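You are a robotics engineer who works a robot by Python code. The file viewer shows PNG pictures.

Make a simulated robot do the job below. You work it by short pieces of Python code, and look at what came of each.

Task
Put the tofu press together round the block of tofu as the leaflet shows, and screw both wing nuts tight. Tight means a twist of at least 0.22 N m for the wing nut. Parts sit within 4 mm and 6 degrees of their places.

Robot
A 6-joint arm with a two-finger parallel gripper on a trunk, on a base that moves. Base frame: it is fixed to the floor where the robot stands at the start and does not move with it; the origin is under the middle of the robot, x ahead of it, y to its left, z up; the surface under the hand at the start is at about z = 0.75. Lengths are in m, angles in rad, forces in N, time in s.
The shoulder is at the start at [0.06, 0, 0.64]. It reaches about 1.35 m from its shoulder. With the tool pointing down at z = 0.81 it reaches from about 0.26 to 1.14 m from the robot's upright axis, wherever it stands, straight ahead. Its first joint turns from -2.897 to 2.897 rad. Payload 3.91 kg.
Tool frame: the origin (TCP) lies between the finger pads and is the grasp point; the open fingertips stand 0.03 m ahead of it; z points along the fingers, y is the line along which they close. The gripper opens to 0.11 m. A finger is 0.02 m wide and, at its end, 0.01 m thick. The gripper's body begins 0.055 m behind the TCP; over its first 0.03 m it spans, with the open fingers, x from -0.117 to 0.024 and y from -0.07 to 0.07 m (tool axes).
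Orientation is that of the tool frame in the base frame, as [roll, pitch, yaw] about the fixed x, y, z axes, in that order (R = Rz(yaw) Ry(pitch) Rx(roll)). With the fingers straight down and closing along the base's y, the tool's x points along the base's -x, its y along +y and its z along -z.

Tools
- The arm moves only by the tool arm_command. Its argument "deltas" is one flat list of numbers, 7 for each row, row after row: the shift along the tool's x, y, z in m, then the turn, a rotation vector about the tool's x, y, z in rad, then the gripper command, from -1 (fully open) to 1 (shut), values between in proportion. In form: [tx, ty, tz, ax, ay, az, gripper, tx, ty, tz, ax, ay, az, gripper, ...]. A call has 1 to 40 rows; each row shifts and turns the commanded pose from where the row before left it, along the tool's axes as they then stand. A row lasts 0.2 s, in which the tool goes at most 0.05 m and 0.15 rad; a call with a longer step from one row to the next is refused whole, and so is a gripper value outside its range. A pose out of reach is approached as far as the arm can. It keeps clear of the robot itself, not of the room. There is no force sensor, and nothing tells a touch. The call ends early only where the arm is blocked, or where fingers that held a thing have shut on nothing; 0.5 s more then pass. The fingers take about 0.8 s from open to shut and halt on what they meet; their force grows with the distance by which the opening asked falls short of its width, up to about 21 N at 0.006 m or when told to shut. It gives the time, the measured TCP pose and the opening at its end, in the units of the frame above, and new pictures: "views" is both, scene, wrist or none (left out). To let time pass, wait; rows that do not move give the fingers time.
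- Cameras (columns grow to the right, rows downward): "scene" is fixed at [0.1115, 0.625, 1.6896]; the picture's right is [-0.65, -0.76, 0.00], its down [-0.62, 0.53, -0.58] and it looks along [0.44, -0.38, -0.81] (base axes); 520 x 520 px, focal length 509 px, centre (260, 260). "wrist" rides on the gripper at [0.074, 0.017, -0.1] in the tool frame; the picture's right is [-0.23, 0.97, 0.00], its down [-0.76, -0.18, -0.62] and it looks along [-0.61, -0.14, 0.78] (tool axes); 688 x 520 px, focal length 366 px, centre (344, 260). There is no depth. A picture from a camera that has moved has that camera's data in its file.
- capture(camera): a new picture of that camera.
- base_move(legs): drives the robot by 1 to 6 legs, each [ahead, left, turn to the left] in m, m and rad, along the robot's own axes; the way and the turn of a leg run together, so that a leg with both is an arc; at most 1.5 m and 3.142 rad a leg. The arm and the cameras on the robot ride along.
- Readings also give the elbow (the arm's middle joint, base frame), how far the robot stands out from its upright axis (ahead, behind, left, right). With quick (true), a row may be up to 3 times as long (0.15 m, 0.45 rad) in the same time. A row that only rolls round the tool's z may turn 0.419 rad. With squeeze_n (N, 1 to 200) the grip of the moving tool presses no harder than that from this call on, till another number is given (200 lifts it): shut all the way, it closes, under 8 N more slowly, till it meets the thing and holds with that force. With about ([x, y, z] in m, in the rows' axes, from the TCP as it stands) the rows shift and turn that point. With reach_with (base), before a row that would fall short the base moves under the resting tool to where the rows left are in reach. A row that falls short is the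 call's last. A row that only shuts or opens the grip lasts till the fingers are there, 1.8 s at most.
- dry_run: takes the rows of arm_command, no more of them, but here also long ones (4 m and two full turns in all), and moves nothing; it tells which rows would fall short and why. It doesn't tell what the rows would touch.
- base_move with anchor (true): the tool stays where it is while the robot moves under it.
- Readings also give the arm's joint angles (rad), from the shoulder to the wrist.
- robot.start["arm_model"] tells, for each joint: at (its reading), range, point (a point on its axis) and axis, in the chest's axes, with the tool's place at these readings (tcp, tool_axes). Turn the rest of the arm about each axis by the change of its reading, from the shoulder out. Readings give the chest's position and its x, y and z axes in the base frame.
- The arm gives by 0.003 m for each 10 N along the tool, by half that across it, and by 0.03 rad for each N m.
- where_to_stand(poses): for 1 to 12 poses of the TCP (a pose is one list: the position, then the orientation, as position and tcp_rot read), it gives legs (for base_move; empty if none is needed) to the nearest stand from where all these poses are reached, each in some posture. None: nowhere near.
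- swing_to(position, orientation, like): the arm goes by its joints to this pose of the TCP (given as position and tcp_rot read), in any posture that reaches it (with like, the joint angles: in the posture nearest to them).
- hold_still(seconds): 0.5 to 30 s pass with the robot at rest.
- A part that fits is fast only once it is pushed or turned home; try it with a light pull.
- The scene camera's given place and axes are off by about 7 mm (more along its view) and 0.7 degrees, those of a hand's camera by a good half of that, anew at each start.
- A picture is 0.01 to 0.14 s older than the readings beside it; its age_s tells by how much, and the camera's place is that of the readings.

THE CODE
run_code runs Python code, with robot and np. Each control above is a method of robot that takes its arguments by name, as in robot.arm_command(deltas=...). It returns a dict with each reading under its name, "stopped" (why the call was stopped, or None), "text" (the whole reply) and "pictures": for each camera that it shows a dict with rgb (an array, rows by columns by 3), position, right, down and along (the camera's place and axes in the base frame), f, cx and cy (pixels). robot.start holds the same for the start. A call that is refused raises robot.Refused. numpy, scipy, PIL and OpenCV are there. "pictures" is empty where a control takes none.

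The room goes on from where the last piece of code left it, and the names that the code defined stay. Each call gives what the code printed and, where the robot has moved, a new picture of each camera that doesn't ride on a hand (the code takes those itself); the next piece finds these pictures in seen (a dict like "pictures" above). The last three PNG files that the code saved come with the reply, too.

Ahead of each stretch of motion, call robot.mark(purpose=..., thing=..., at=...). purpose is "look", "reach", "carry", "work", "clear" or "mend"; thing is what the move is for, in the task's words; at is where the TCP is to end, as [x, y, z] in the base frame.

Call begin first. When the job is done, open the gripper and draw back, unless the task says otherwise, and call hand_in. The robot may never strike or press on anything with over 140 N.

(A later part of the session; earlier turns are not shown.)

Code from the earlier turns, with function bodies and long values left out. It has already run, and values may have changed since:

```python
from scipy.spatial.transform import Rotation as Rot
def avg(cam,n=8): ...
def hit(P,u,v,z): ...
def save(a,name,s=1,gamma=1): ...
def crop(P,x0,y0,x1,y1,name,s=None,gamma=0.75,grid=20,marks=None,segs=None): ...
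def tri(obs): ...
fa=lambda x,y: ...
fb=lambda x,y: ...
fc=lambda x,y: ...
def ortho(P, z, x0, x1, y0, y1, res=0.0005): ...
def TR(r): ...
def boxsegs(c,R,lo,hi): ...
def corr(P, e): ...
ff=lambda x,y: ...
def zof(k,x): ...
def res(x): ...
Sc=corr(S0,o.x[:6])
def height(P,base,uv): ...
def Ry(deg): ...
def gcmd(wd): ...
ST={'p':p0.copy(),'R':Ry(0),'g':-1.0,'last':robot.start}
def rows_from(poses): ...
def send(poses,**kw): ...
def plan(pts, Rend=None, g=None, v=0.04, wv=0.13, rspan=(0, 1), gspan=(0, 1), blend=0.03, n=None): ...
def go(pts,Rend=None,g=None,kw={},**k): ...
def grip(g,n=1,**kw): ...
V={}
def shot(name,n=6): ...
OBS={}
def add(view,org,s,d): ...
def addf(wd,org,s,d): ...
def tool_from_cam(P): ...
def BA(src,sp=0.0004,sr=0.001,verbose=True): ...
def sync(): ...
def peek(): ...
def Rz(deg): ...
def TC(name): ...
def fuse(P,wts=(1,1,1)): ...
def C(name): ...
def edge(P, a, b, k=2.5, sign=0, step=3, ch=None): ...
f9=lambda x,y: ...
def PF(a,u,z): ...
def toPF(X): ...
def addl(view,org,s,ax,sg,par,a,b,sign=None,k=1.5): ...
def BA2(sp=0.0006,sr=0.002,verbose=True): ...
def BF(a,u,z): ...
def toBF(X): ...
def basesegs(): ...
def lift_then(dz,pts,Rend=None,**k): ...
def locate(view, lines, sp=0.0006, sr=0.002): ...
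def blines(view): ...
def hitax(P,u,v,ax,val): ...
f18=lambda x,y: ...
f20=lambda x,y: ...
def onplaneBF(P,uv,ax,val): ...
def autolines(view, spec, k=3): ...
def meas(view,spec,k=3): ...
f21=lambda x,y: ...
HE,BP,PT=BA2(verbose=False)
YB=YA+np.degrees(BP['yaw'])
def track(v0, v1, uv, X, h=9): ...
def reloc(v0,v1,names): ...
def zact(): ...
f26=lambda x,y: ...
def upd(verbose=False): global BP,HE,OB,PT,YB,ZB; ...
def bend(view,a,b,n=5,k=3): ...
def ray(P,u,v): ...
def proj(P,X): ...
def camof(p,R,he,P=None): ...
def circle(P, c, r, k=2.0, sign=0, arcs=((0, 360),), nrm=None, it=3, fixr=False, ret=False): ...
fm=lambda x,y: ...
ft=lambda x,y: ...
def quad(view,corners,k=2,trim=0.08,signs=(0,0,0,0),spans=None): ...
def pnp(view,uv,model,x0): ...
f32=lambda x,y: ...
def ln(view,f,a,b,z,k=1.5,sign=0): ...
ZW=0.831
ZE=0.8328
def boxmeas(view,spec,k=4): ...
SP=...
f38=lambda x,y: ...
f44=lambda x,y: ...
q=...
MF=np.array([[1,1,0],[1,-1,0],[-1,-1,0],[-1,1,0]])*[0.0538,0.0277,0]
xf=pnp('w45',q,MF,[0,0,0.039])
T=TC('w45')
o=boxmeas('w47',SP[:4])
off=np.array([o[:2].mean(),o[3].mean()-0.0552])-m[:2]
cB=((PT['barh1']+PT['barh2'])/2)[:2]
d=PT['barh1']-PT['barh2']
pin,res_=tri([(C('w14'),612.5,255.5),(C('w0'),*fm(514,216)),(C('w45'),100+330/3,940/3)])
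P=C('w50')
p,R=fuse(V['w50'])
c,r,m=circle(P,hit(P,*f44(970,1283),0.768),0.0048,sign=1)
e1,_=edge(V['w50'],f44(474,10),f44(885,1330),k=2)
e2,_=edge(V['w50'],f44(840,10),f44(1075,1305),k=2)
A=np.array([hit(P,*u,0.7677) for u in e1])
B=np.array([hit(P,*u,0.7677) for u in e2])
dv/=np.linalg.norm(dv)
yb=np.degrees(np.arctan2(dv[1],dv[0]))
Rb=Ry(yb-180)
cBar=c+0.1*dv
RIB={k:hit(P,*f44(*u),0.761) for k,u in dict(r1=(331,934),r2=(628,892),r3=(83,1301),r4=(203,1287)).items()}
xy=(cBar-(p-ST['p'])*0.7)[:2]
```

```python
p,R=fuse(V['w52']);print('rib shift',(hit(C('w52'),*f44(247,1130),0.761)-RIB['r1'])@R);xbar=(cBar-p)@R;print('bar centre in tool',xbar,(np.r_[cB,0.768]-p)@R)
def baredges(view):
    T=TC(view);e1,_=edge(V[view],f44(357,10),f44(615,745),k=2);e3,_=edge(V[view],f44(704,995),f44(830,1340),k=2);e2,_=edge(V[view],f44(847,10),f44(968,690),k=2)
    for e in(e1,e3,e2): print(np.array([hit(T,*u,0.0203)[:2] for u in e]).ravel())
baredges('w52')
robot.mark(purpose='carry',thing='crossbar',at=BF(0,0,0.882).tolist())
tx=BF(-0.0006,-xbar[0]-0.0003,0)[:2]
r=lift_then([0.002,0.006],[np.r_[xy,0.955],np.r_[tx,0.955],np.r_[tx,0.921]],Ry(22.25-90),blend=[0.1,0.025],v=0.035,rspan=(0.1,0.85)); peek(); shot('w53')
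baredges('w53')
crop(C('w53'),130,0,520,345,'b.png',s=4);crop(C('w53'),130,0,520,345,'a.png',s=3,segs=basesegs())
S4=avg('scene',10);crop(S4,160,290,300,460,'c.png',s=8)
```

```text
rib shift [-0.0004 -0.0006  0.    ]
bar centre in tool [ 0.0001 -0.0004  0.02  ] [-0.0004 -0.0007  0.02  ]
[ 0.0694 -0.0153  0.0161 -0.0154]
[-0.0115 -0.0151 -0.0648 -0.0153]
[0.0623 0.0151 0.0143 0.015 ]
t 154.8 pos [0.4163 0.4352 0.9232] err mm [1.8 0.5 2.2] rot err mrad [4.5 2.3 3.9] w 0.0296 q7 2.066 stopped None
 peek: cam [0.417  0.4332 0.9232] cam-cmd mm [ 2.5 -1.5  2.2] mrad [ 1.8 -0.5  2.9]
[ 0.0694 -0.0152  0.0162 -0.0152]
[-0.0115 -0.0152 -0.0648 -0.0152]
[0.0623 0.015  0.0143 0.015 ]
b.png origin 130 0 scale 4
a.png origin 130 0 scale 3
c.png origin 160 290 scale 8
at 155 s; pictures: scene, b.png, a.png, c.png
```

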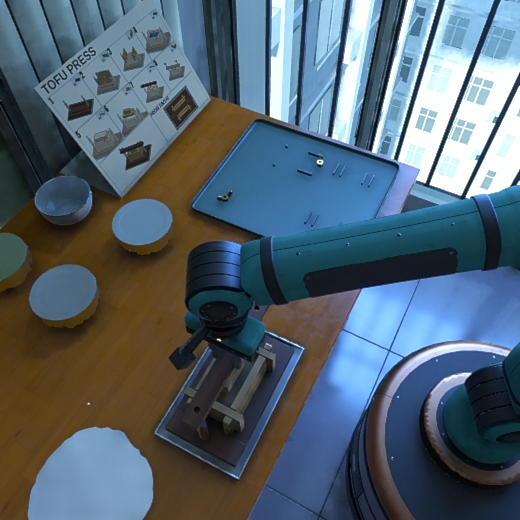

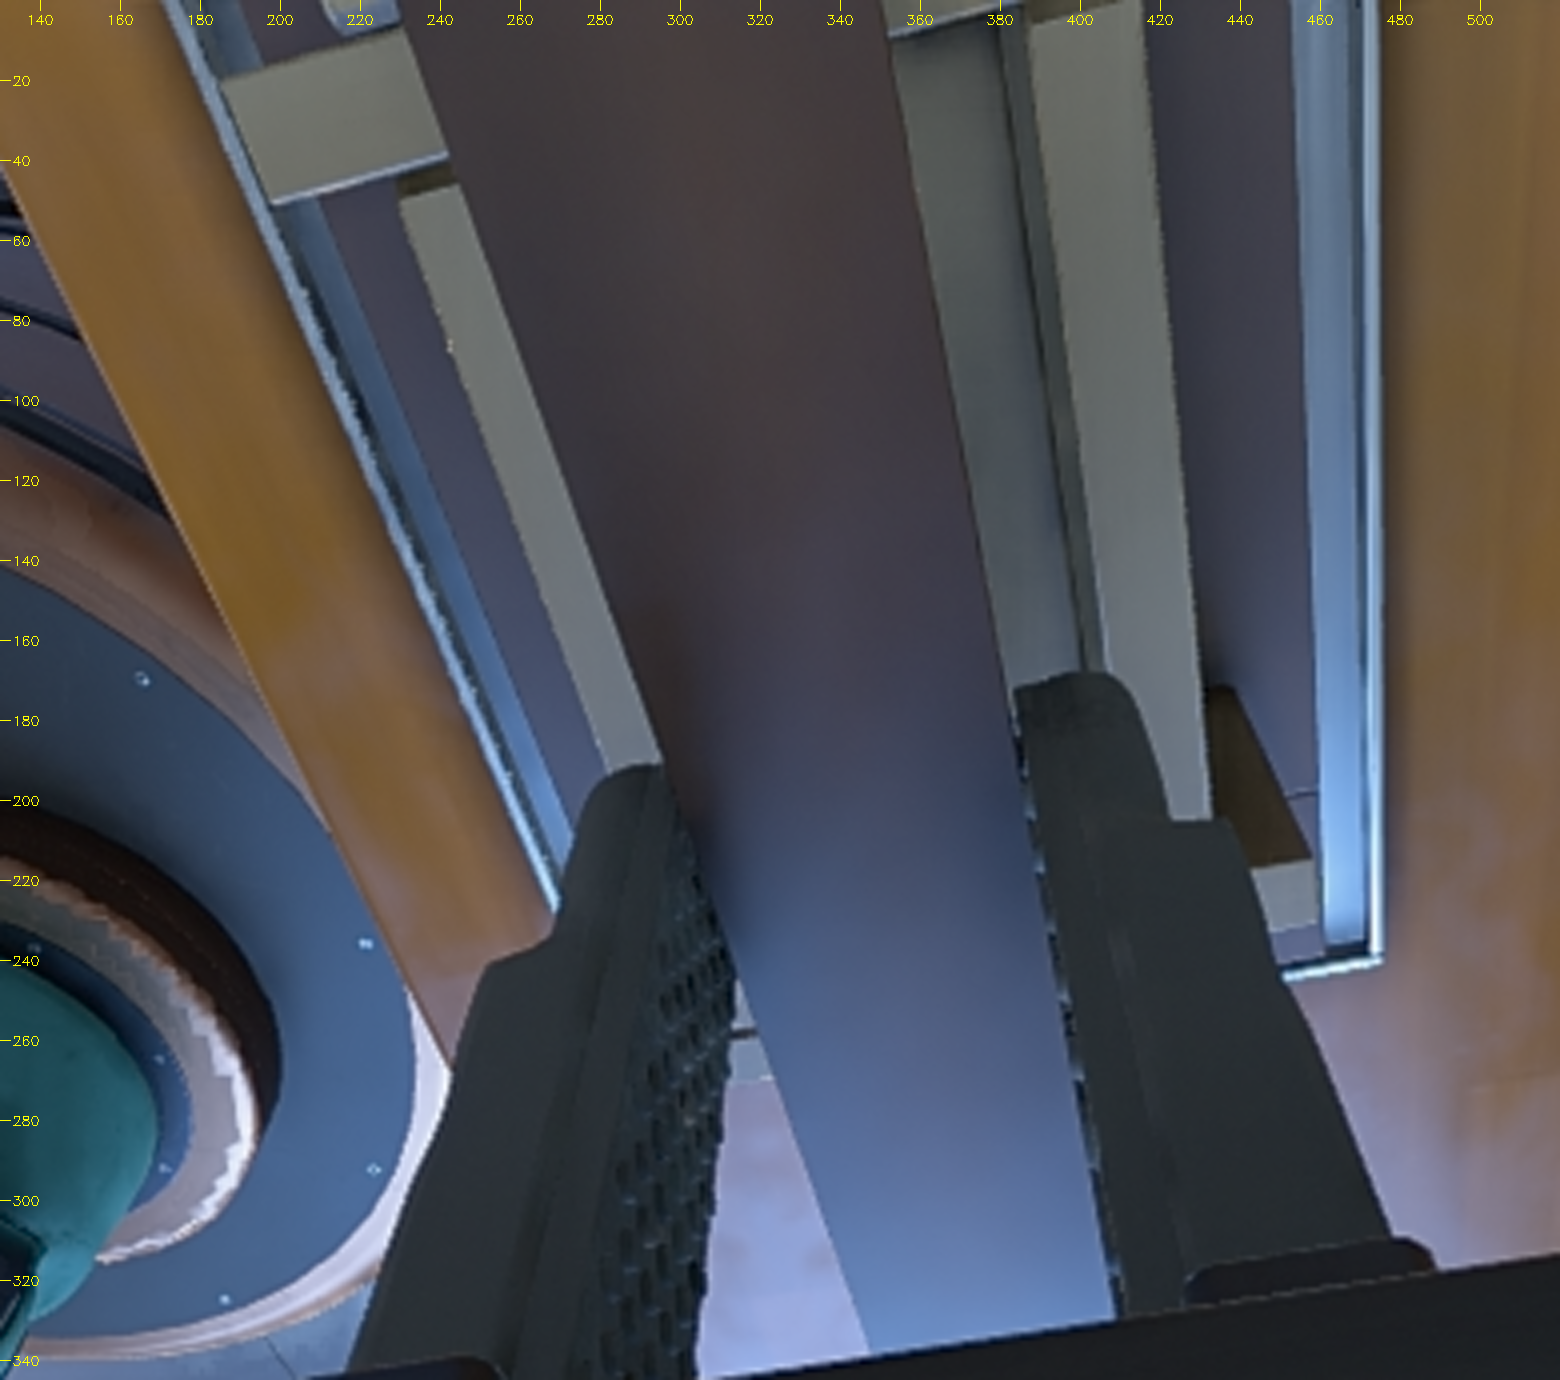

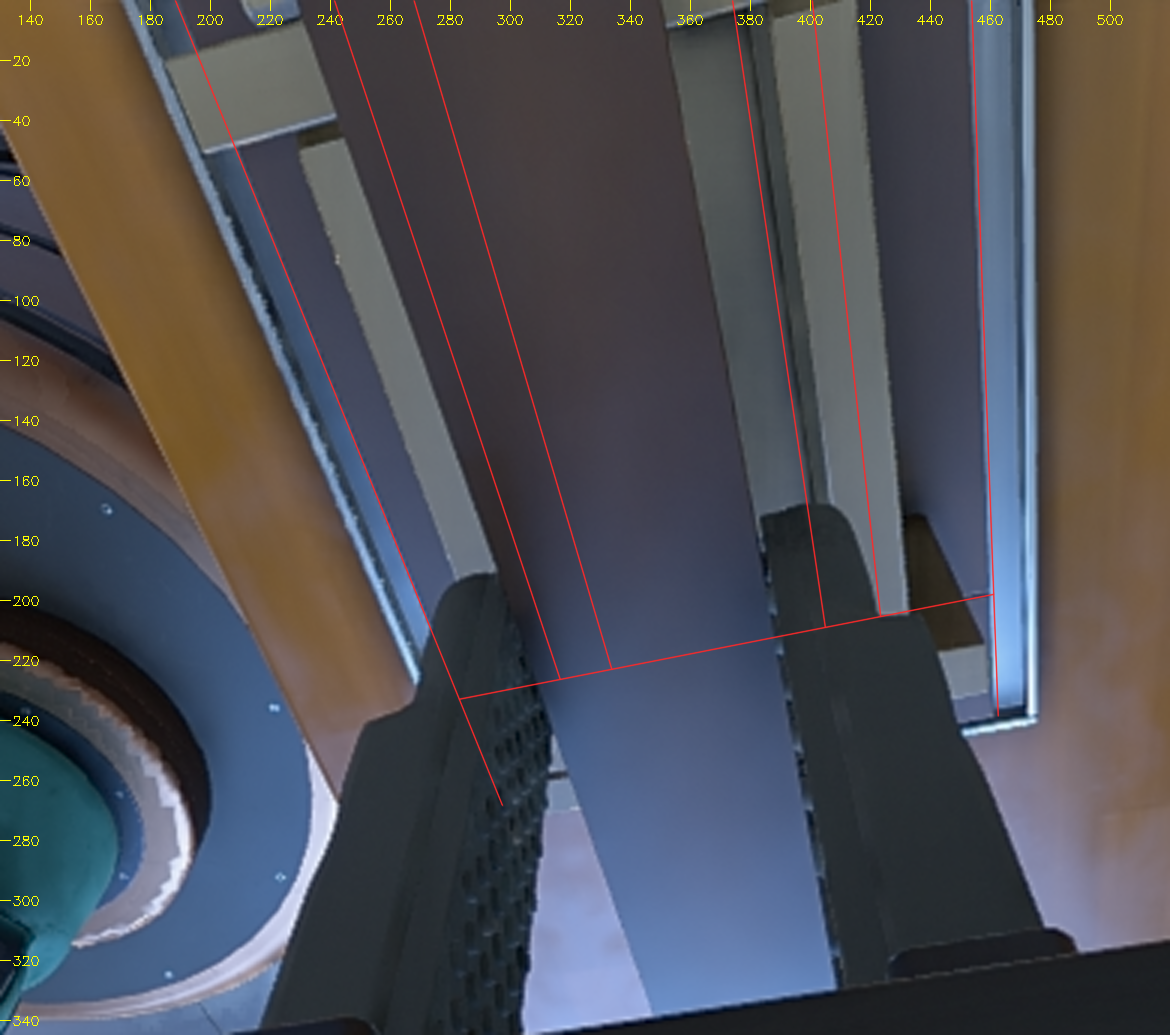

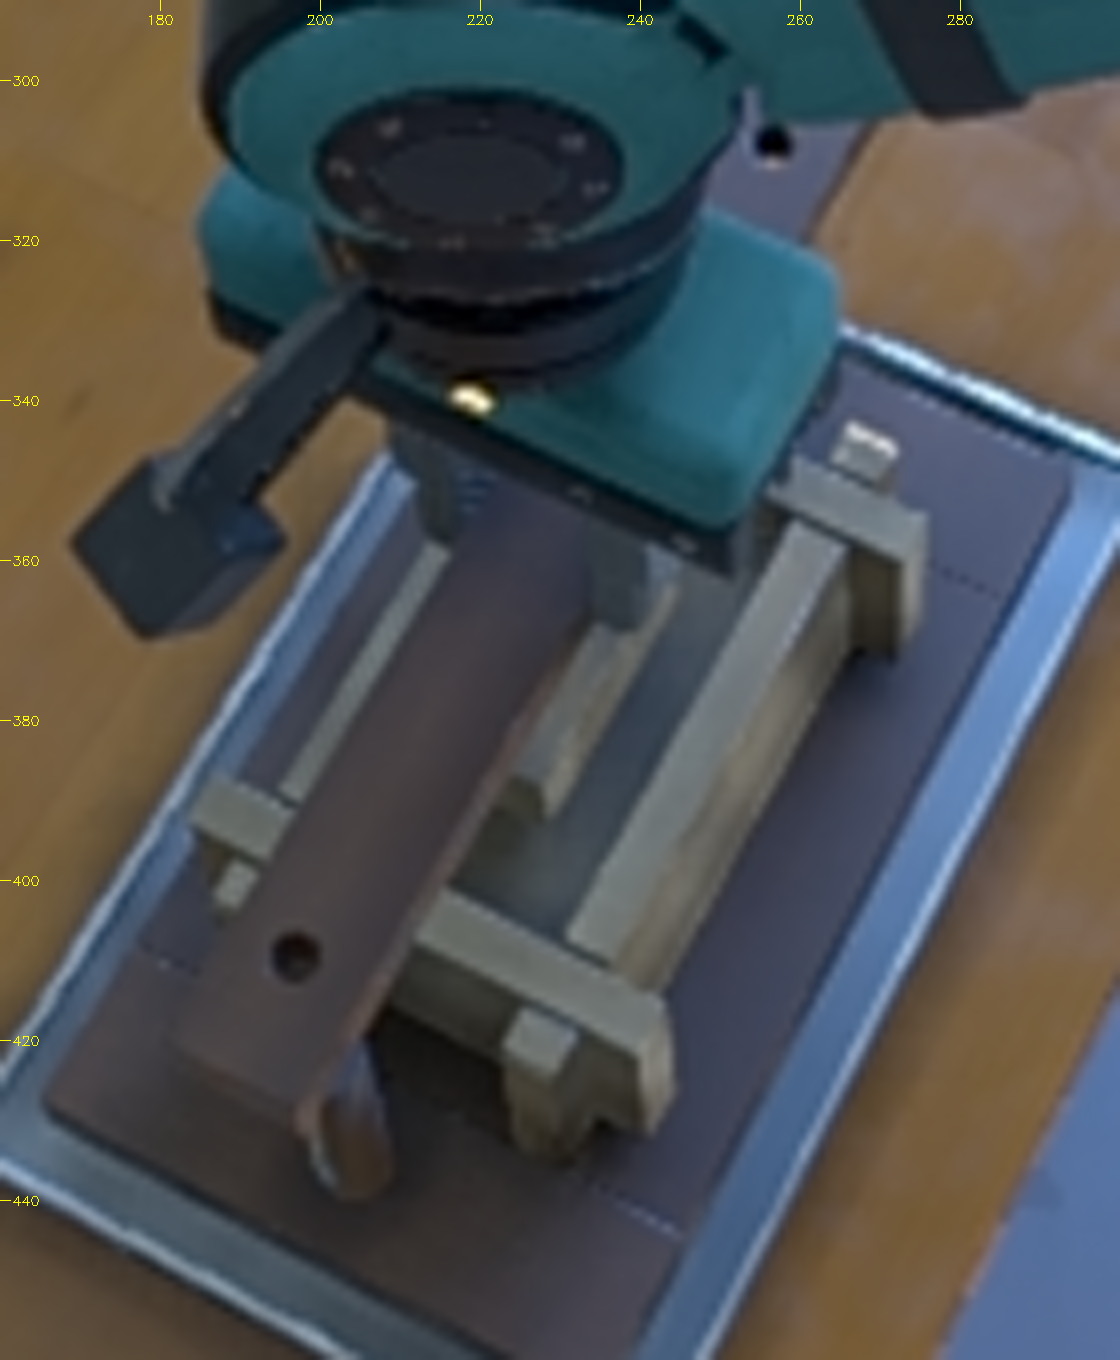

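```python
ZB=0.773
SP2=[(0,-0.0415,ZW,-0.015,0.048,0),(0,0.0413,ZW,-0.03,0.048,0),(0,-0.07,ZB,-0.055,0.045,-1),(0,0.07,ZB,-0.11,0.045,1),(1,0.0548,ZE,-0.053,-0.044,0),(1,-0.0555,ZE,0.047,0.053,0)]
SP2=[s[:5]+(0,) for s in SP2]
def barcheck(view):
    o=boxmeas(view,SP2,k=3);p,R=fuse(V[view]);h=[toBF(p+R@[s*0.1+0.0001,-0.0001,0.035]) for s in(-1,1)];print('holes (bottom)',h)
barcheck('w53')
print('posts:')
for v,k,z,r0 in[('w20','post2',0.8785,0.003),('w21','post2',0.8785,0.003),('w26','post1',0.8785,0.003),('w27','post1',0.8785,0.003),('w20','col2',0.847,0.008),('w21','col2',0.847,0.008),('w26','col1',0.847,0.008),('w27','col1',0.847,0.008),('w28','col1',0.847,0.008)]:
    print(v,k,toBF(hit(C(v),*OBS[k][v],z)))
print('w23 end wall inner / collar',ln('w23',lambda x,y:(x/2,y/2),(558,135),(645,420),ZE),toBF(hit(C('w23'),478.5,233.5,0.847)))
print('w28 end wall outer',ln('w28',lambda x,y:(x/2,y/2),(558,140),(645,420),ZE))
for v,a,b in[('w41',(818,935),(891,925)),('w46',(806,900),(872,890)),('w32',(996*.75+60,1270*.75),(1097*.75+60,1255*.75))]:
    print(v,[onplaneBF(C(v),(100+q[0]/3,q[1]/3),1,-0.1)[0].round(4) for q in(a,b)])
# scene camera
pb=[fb(786,103),fb(376,805)];hs=[(160+773/8,290+143/8),(160+296/8,290+956/8)]
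for a,b in zip(pb,hs): print(Rz(YB).T@(hit(Sc,*b,0.9022)-hit(Sc,*a,0.8785)))
```

```text
(0, -0.0415, 0.831, -0.015, 0.048) [-0.0415 -0.0411]
   (0, 0.0413, 0.831, -0.03, 0.048) [0.0414 0.0416]
   (0, -0.07, 0.773, -0.055, 0.045) [-0.0702 -0.0699]
   (0, 0.07, 0.773, -0.11, 0.045) [0.0694 0.0697]
   (1, 0.0548, 0.8328, -0.053, -0.044) [0.0548 0.0547]
   (1, -0.0555, 0.8328, 0.047, 0.053) [-0.0563 -0.0564]
holes (bottom) [array([ 0.0006, -0.101 ,  0.8872]), array([0.0004, 0.099 , 0.8877])]
posts:
w20 post2 [0.0009 0.0997 0.8785]
w21 post2 [0.0009 0.0998 0.8785]
w26 post1 [-0.0001 -0.1006  0.8785]
w27 post1 [ 0.     -0.1006  0.8785]
w20 col2 [0.0002 0.0994 0.847 ]
w21 col2 [0.0004 0.0994 0.847 ]
w26 col1 [-0.0009 -0.1002  0.847 ]
w27 col1 [-0.0006 -0.1004  0.847 ]
w28 col1 [-0.0006 -0.1004  0.847 ]
w23 end wall inner / collar [-0.053   0.0554 -0.011   0.0552] [-0.0012  0.0999  0.847 ]
w28 end wall outer [-0.0536 -0.0678 -0.012  -0.068 ]
w41 [np.float64(-0.0076), np.float64(0.0079)]
w46 [np.float64(-0.0083), np.float64(0.006)]
w32 [np.float64(-0.0085), np.float64(0.0074)]
[ 0.001  -0.      0.0237]
[ 0.0005 -0.0006  0.0237]
at 155 s; pictures: none, as the robot has not moved
```

```python
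xy=(ST['p']+Rz(YB)@[-0.0004,0.0002,0])[:2]
go([np.r_[xy,0.9155]],Rz(-0.12)@ST['R'],n=3); peek(); shot('w54'); barcheck('w54')
```

```text
t 155.8 pos [0.4155 0.4342 0.9158] err mm [ 1.5 -0.5  0.3] rot err mrad [ 2.6  1.5 -5. ] w 0.0296 q7 2.075 stopped None
 peek: cam [0.4168 0.4353 0.9166] cam-cmd mm [2.7 0.6 1.1] mrad [-0.1 -0.1 -3.1]
   (0, -0.0415, 0.831, -0.015, 0.048) [-0.0407 -0.0403]
   (0, 0.0413, 0.831, -0.03, 0.048) [0.0419 0.0422]
   (0, -0.07, 0.773, -0.055, 0.045) [-0.0693 -0.069 ]
   (0, 0.07, 0.773, -0.11, 0.045) [0.0699 0.0703]
   (1, 0.0548, 0.8328, -0.053, -0.044) [0.0554 0.0553]
   (1, -0.0555, 0.8328, 0.047, 0.053) [-0.0554 -0.0555]
holes (bottom) [array([-0.0004, -0.1005,  0.8809]), array([0.0008, 0.0995, 0.8811])]
at 156 s; pictures: scene
```

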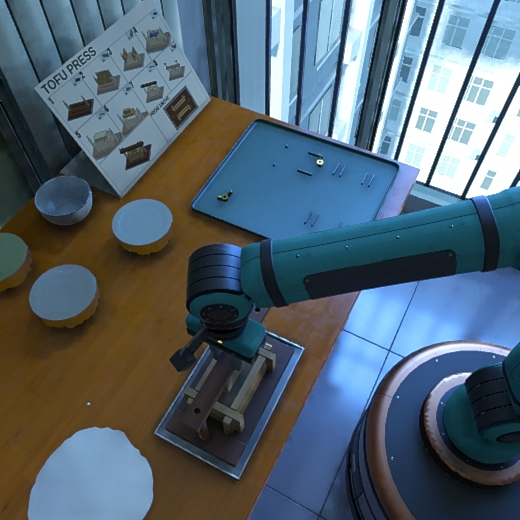

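```python
xy=(ST['p']+Rz(YB)@[0.0004,0.0003,0])[:2]
go([np.r_[xy,0.914],np.r_[xy,0.907]],v=0.003,blend=0.001); z=zact();print(z); shot('w55',4); baredges('w55')
T=TC('w55');e3,_=edge(V['w55'],f44(704,995),f44(830,1340),k=4);lev=abs(hit(T,*e3[1],0.0203)[1]+0.0152)<0.0004
if z<0.9098 and lev:
    go([np.r_[xy,0.8795]],v=0.006); print(zact())
shot('w56',4); baredges('w56')
S4=avg('scene',10);crop(S4,160,290,300,460,'c.png',s=7)
```

```text
t 157.1 pos [0.4149 0.4346 0.9073] err mm [ 0.6 -0.5  0.3] rot err mrad [ 2.6  1.5 -5. ] w 0.0296 q7 2.075 stopped None
0.9076758280781654
[ 0.0694 -0.0153  0.0162 -0.0152]
[-0.0115 -0.0153 -0.0648 -0.0152]
[0.0623 0.015  0.0143 0.015 ]
t 158.8 pos [0.4161 0.4356 0.8831] err mm [1.8 0.5 3.6] rot err mrad [ 0.8  0.8 -5. ] w 0.0296 q7 2.077 stopped None
0.882888054380074
[ 0.0694 -0.0153  0.0161 -0.0154]
[-0.0115 -0.0154 -0.0648 -0.0151]
[0.0623 0.015  0.0143 0.015 ]
c.png origin 160 290 scale 7
at 159 s; pictures: scene, c.png
```

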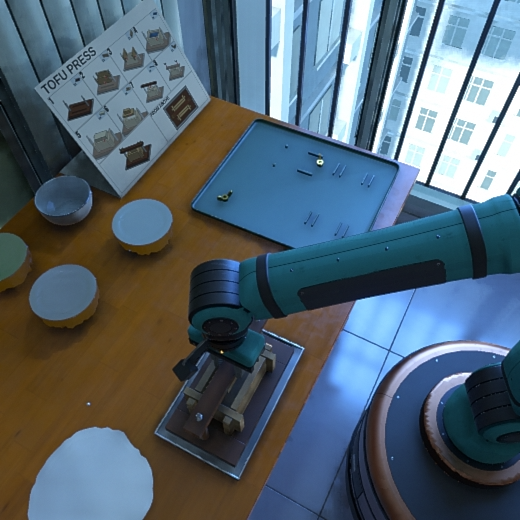

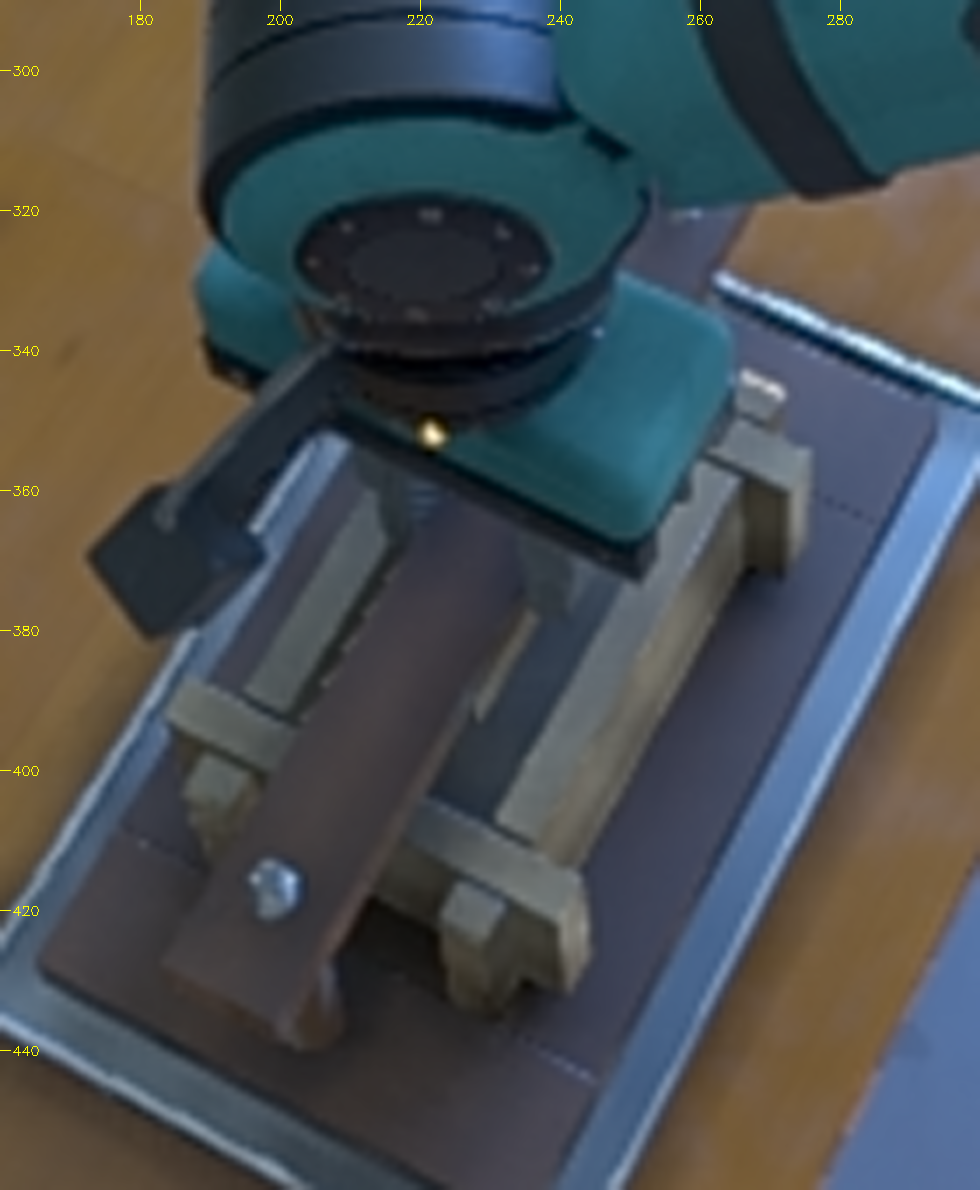

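```python
f24=lambda x,y:(220+x/4,y/4)
P=C('w24');c,r,m=circle(P,PT['nut2'],0.0085,sign=-1);print('hub',c,r,m)
def wingdir(view,c,tips,zs=(0.769,0.772,0.775)):
    for z in zs:
        A=np.array([hit(C(view),*t,z) for t in tips]);d=A[0]-A[1];print(view,z,np.linalg.norm((A-c)[:,:2],axis=1),np.degrees(np.arctan2(d[1],d[0])))
wingdir('w24',c,[f24(912,458),f24(1098,757)])
wingdir('w18',PT['nut2'],[f18(1572,190),f18(1660,478)])
wingdir('w38',PT['nut1'],[f38(621,884),f38(453,833)])
crop(C('w38'),275,245,365,305,'a.png',s=12);crop(C('w18'),570,30,660,130,'b.png',s=9)
print(robot.dry_run(deltas=[0,0,-0.03,0,0,0,0, -0.1,0,0,0,0,0,0, 0,0,0,0,0,-2.4,0, 0,0,0,0,0,-2.4,0, 0,0,0,0,0,2.9,0,0,0,0,0,0,2.95,0])['text'])
```

```text
hub [ 0.7304 -0.104   0.7635] 0.008140095412822894 4.563361858976253e-05
w24 0.769 [0.0193 0.0223] 139.0774987438589
w24 0.772 [0.0205 0.0202] 139.0774987438589
w24 0.775 [0.0218 0.0182] 139.07749874385894
w18 0.769 [0.0169 0.0224] 138.70105765967998
w18 0.772 [0.0184 0.0201] 138.70105765968
w18 0.775 [0.0199 0.0179] 138.70105765968003
w38 0.769 [0.0206 0.0189] 81.08517625942798
w38 0.772 [0.0191 0.019 ] 81.08517625942818
w38 0.775 [0.0179 0.0194] 81.08517625942804
a.png origin 275 245 scale 12
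b.png origin 570 30 scale 9
every row is in reach
at 159 s; pictures: scene, a.png, b.png
```

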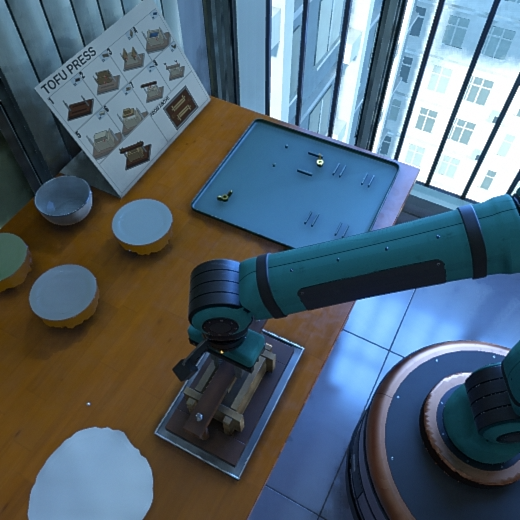

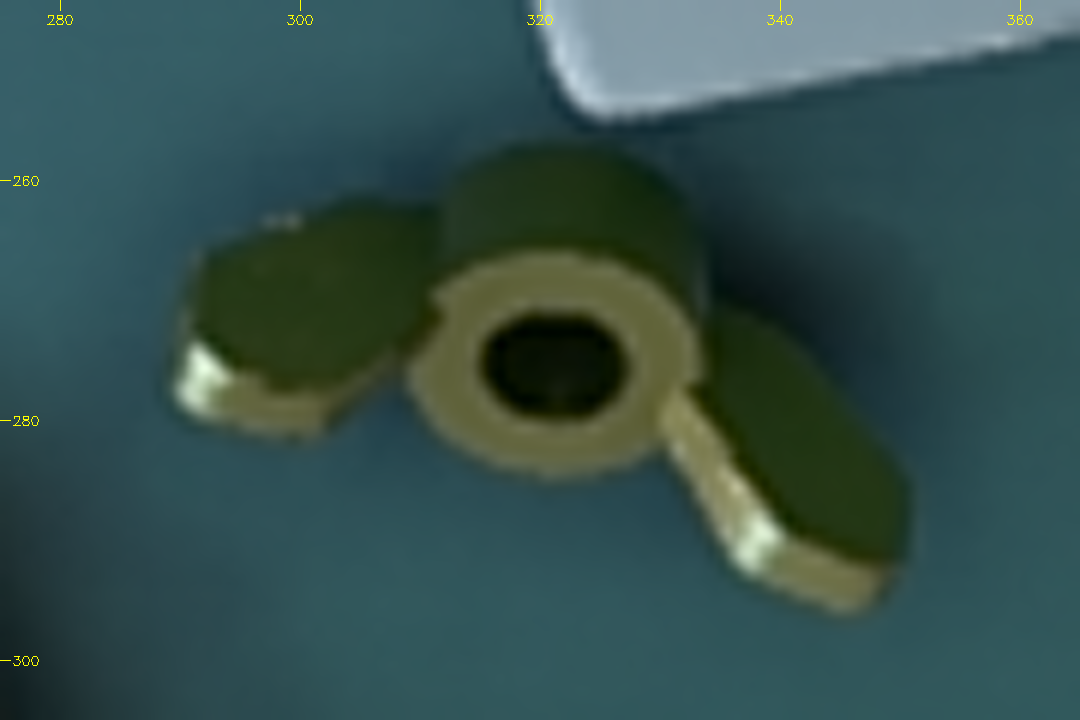

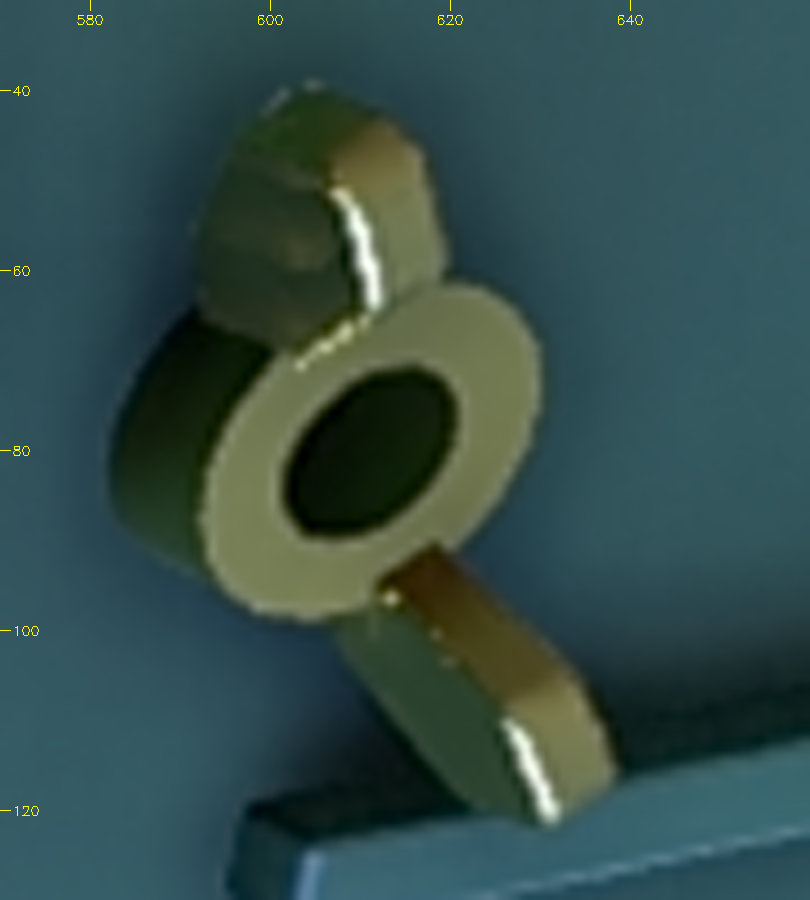

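```python
robot.mark(purpose='clear',thing='crossbar',at=[*xy.tolist(),0.94])
send([(np.r_[xy,0.8825],ST['R'],1.0),(np.r_[xy,0.8825],ST['R'],gcmd(0.042))])
cN=PT['nut1'][:2].copy()
robot.mark(purpose='reach',thing='first wing nut',at=[cN[0],cN[1],0.787])
go([np.r_[xy,0.95],np.r_[cN,0.91],np.r_[cN,0.815]],Ry(81),gcmd(0.032),blend=[0.035,0.06],rspan=(0.05,0.95),gspan=(0.3,0.32),wv=0.14); peek(); shot('w57')
crop(C('w57'),250,70,450,260,'b.png',s=6,marks=[PT['nut1']])
S5=avg('scene',10);crop(S5,145,290,315,490,'c.png',s=6)
```

```text
t 159.6 pos [0.4152 0.435  0.883 ] err mm [ 0.9 -0.1  0.5] rot err mrad [ 0.3  1.9 -5. ] w 0.0421 q7 2.077 stopped None
t 165.6 pos [0.7954 0.1504 0.8157] err mm [-0.3 -0.2  0.7] rot err mrad [-0.6  2.7  0.9] w 0.0322 q7 -1.211 stopped None
 peek: cam [0.7975 0.1512 0.8164] cam-cmd mm [1.8 0.6 1.4] mrad [-1.5  1.6  2.6]
b.png origin 250 70 scale 6
c.png origin 145 290 scale 6
at 166 s; pictures: scene, b.png, c.png
```

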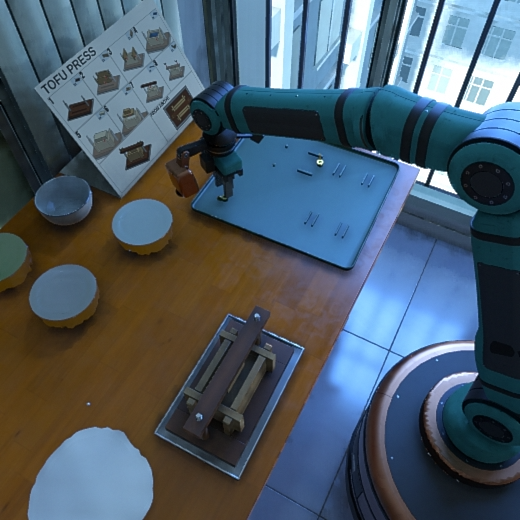

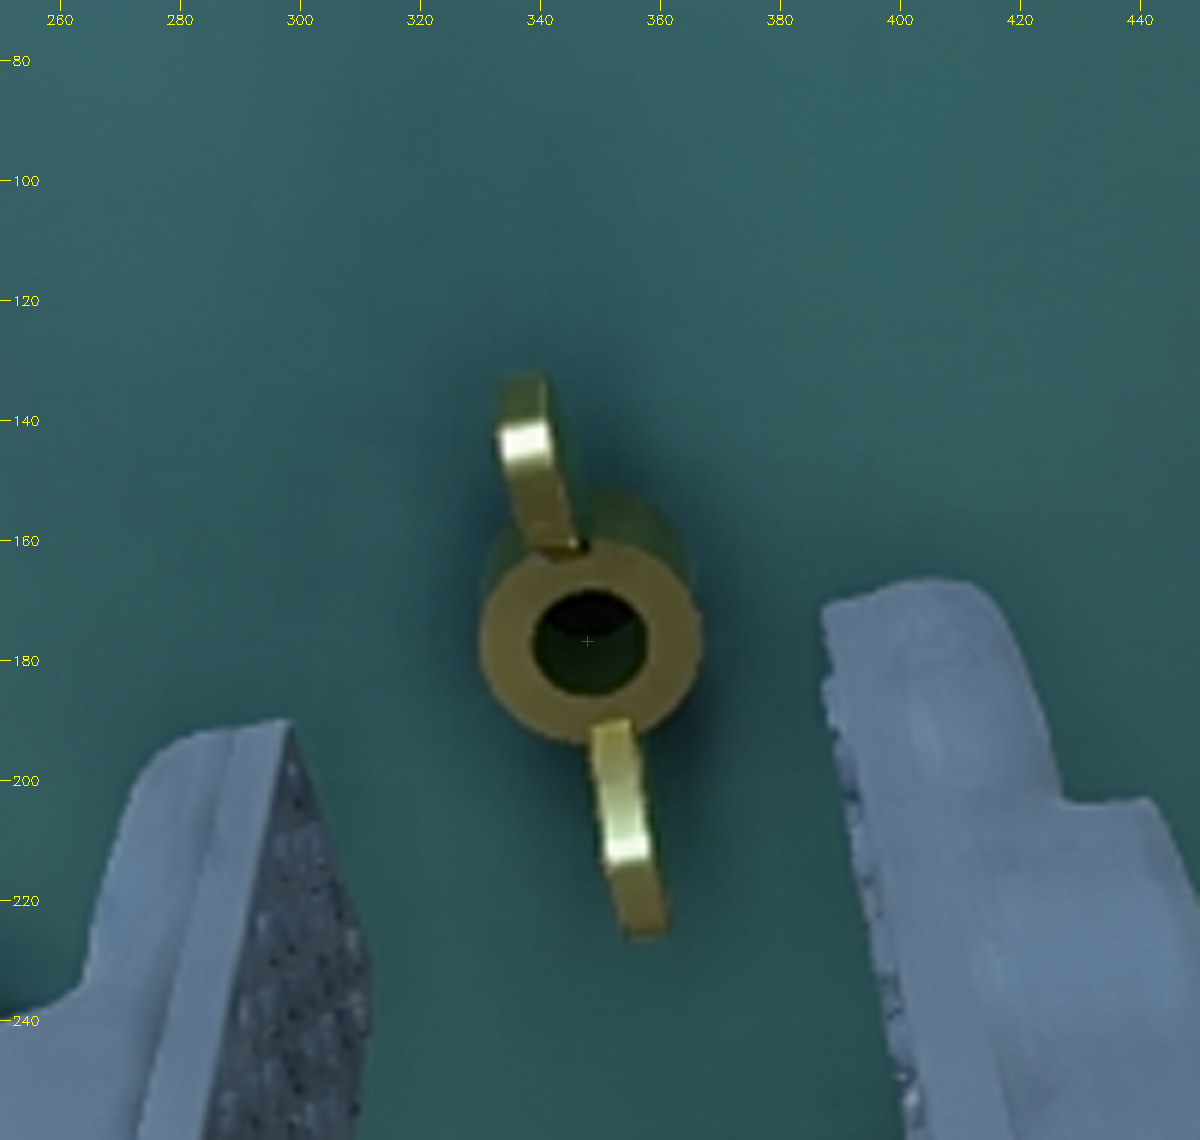

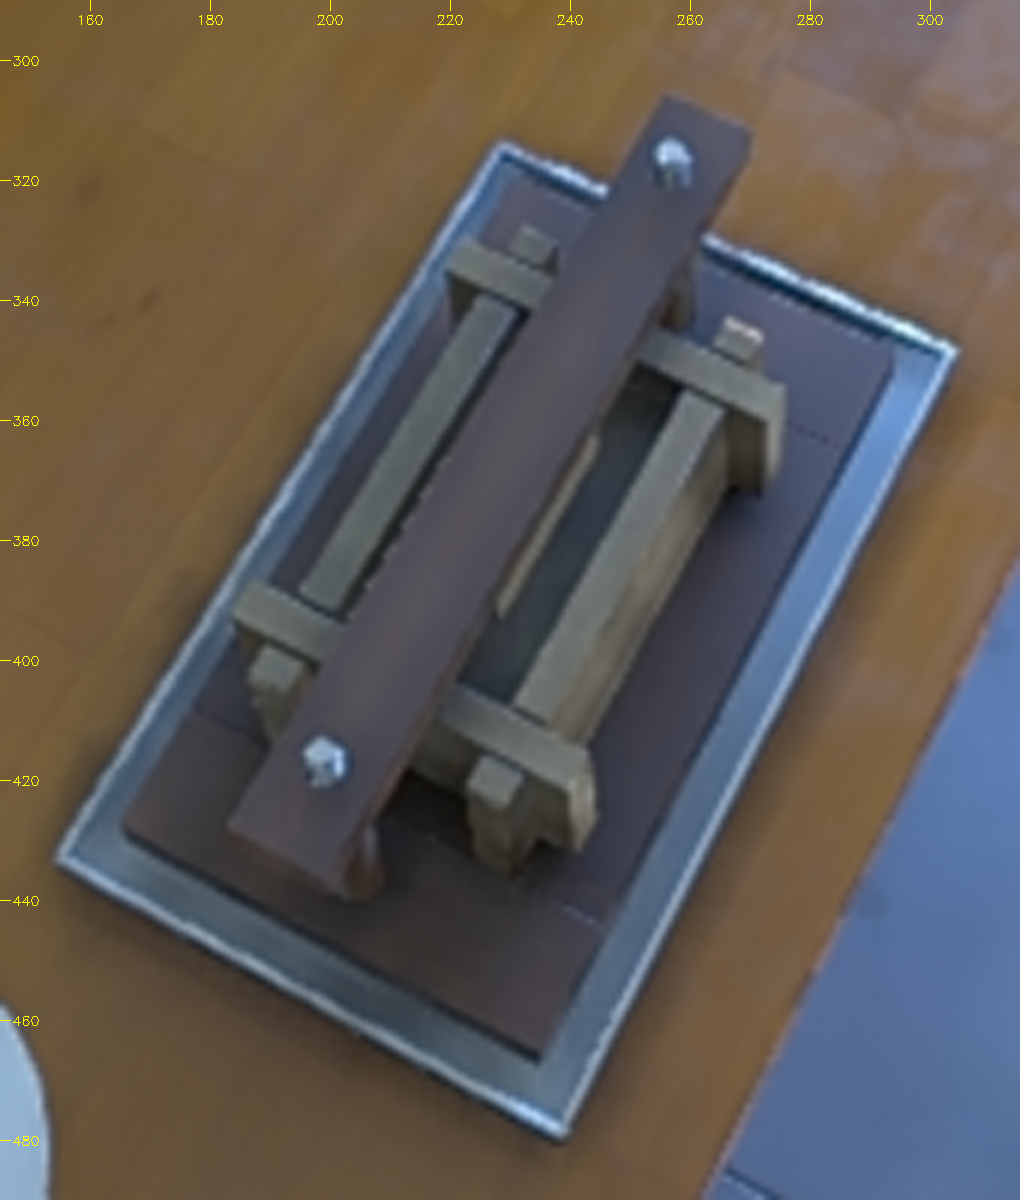

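```python
def nut_in_tool(view,z,xy0=(0,0),pr=True):
    T=TC(view);best=None
    for dx in(-0.001,0,0.001):
        for dy in(-0.001,0,0.001):
            c,r,m=circle(T,[xy0[0]+dx,xy0[1]+dy,z],0.0042,k=3,sign=1)
            if best is None or m+abs(r-0.0041)*0.2<best[2]+abs(best[1]-0.0041)*0.2: best=(c,r,m)
    c2,r2,m2=circle(T,best[0],0.008,k=2,arcs=((30,150),(210,330)))
    if pr: print(view,'hole',best[0],round(best[1],5),round(best[2],5),'hub',c2,round(r2,5),round(m2,5))
    return (best[0]+c2)/2
p,R=fuse(V['w57']);c=nut_in_tool('w57',p[2]-0.7633);print(p+R@c)
f57=lambda x,y:(250+x/6,70+y/6);wingdir('w57',p+R@c,[f57(628,848),f57(524,441)],(0.772,))
xy=(ST['p']+ST['R']@np.r_[c[:2],0])[:2]
go([np.r_[xy,0.802],np.r_[xy,0.7862]],v=0.011,blend=0.005); peek(); shot('w58')
p,R=fuse(V['w58']);c=nut_in_tool('w58',p[2]-0.7633)
crop(C('w58'),250,110,450,300,'b.png',s=6)
```

```text
w57 hole [-0.0002  0.0005  0.0524] 0.00416 3e-05 hub [-0.0002  0.0005  0.0524] 0.00806 4e-05
[0.7956 0.151  0.7633]
w57 0.772 [0.0121 0.0189] 81.35885968323703
t 167.0 pos [0.7967 0.1516 0.7885] err mm [1.5 0.7 2.3] rot err mrad [-0.6  2.7 -1.1] w 0.0322 q7 -1.211 stopped None
 peek: cam [0.7958 0.1511 0.7886] cam-cmd mm [0.6 0.2 2.4] mrad [-0.1  0.1  2.5]
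w58 hole [ 0.0003 -0.0002  0.0245] 0.00421 2e-05 hub [ 0.0003 -0.0002  0.0245] 0.00805 5e-05
b.png origin 250 110 scale 6
at 167 s; pictures: scene, b.png
```

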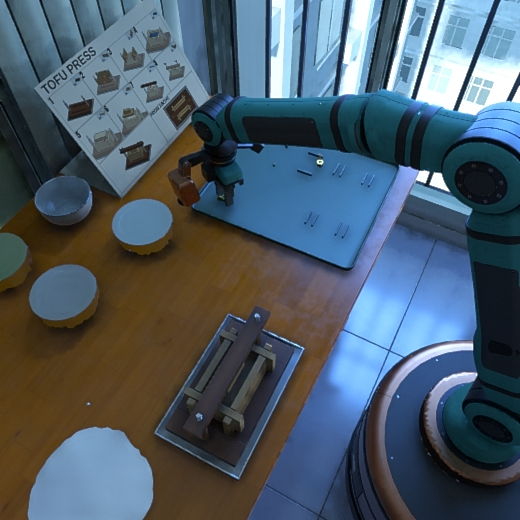

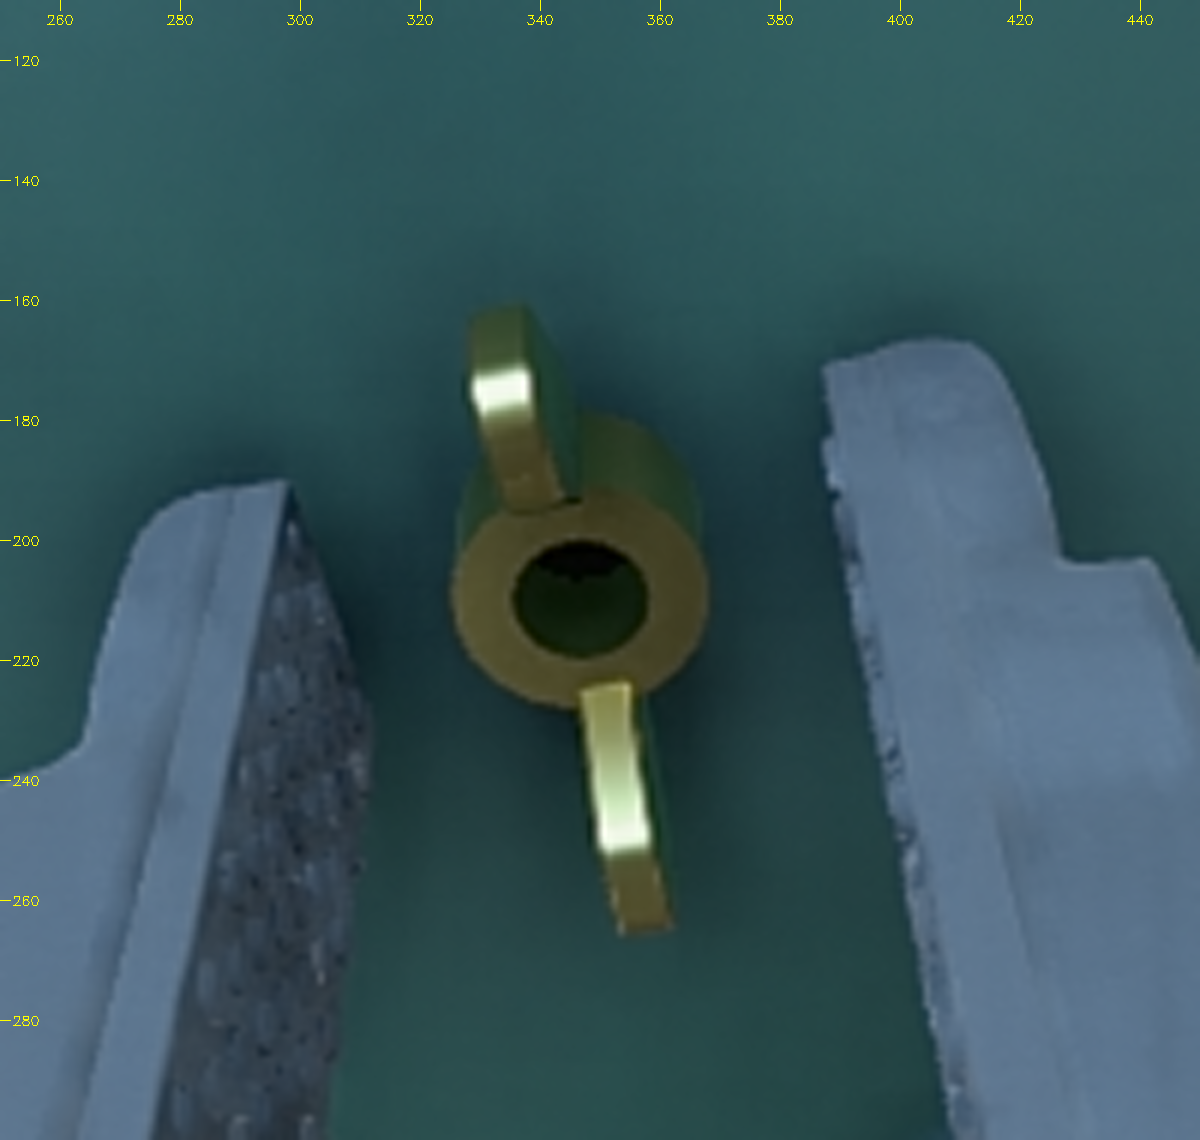

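```python
PSI=[81.0]
def plan_psi(pts,psi,g=None,rspan=(0,1),wv=0.14,**k):
    # like plan, with the yaw (degrees, unwrapped) given, so turns over 180 degrees go the right way
    p0_=PSI[0];dp=psi-p0_;sc=10.0;R0_=ST['R']
    ps=plan(pts,Rz(dp/sc)@R0_,g,rspan=rspan,wv=wv/sc,**k);out=[]
    for q,Q,gg in ps:
        a=np.degrees(Rot.from_matrix(Q@R0_.T).as_rotvec()[2])*sc;out.append((q,Rz(a)@R0_,gg))
    PSI[0]=psi;return out
grip(1.0,2); shot('w59'); cn=nut_in_tool('w59',0.0235)
S2xy=BF(0.0002,0.0997,0)[:2]
robot.mark(purpose='carry',thing='first wing nut',at=[*S2xy.tolist(),0.912])
ps=plan_psi([np.r_[xy,0.965],np.r_[S2xy,0.965],np.r_[S2xy,0.936]],222,blend=[0.1,0.02],v=0.036,rspan=(0.03,0.93))
send(ps); peek(); shot('w60'); cn=nut_in_tool('w60',0.0235);print(ST['last']['text'])
crop(C('w60'),240,90,460,290,'b.png',s=6,marks=[BF(0.0002,0.0997,0.8785)]);crop(C('w60'),0,0,688,380,'a.png',s=2)
```

```text
t 167.7 pos [0.7969 0.1514 0.7882] err mm [1.7 0.5 2. ] rot err mrad [-0.6  2.7 -1.1] w 0.0148 q7 -1.211 stopped None
w59 hole [0.0003 0.0001 0.0235] 0.00422 3e-05 hub [ 0.0007 -0.0005  0.0235] 0.00777 0.00028
t 173.6 pos [0.3771 0.5281 0.9373] err mm [-0.2  0.6  1.3] rot err mrad [ 0.2  8.2 -5.1] w 0.0148 q7 -2.841 stopped None
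 peek: cam [0.3787 0.5279 0.9368] cam-cmd mm [1.5 0.3 0.8] mrad [-1.2  5.6 -3.3]
w60 hole [0.0001 0.     0.0235] 0.0041 0.00016 hub [ 0.0007 -0.0003  0.0235] 0.00788 0.00023
clock: 173.6
position: [0.3771, 0.5281, 0.9373]
tcp_rot: [-3.136, 0.006, 0.728]
gripper_width: 0.0148
joint angles: [-1.03, 0.042, 0.0, 1.768, 0.003, 1.332, -2.841]
elbow: [0.0987, 0.0636, 1.2287]
joints allow a turn about the tool's z of: [5.76, -0.175]
robot x, y, heading: [0.0026, -0.001, -0.002]
stands out: [0.47, 0.305, 0.592, 0.305]
chest position: [0.0607, 0.002, 0.6389]
chest axes: [[1.0, 0.0, -0.0021], [-0.0001, 1.0, -0.002], [0.0021, 0.002, 1.0]]
b.png origin 240 90 scale 6
a.png origin 0 0 scale 2
at 174 s; pictures: scene, b.png, a.png
```

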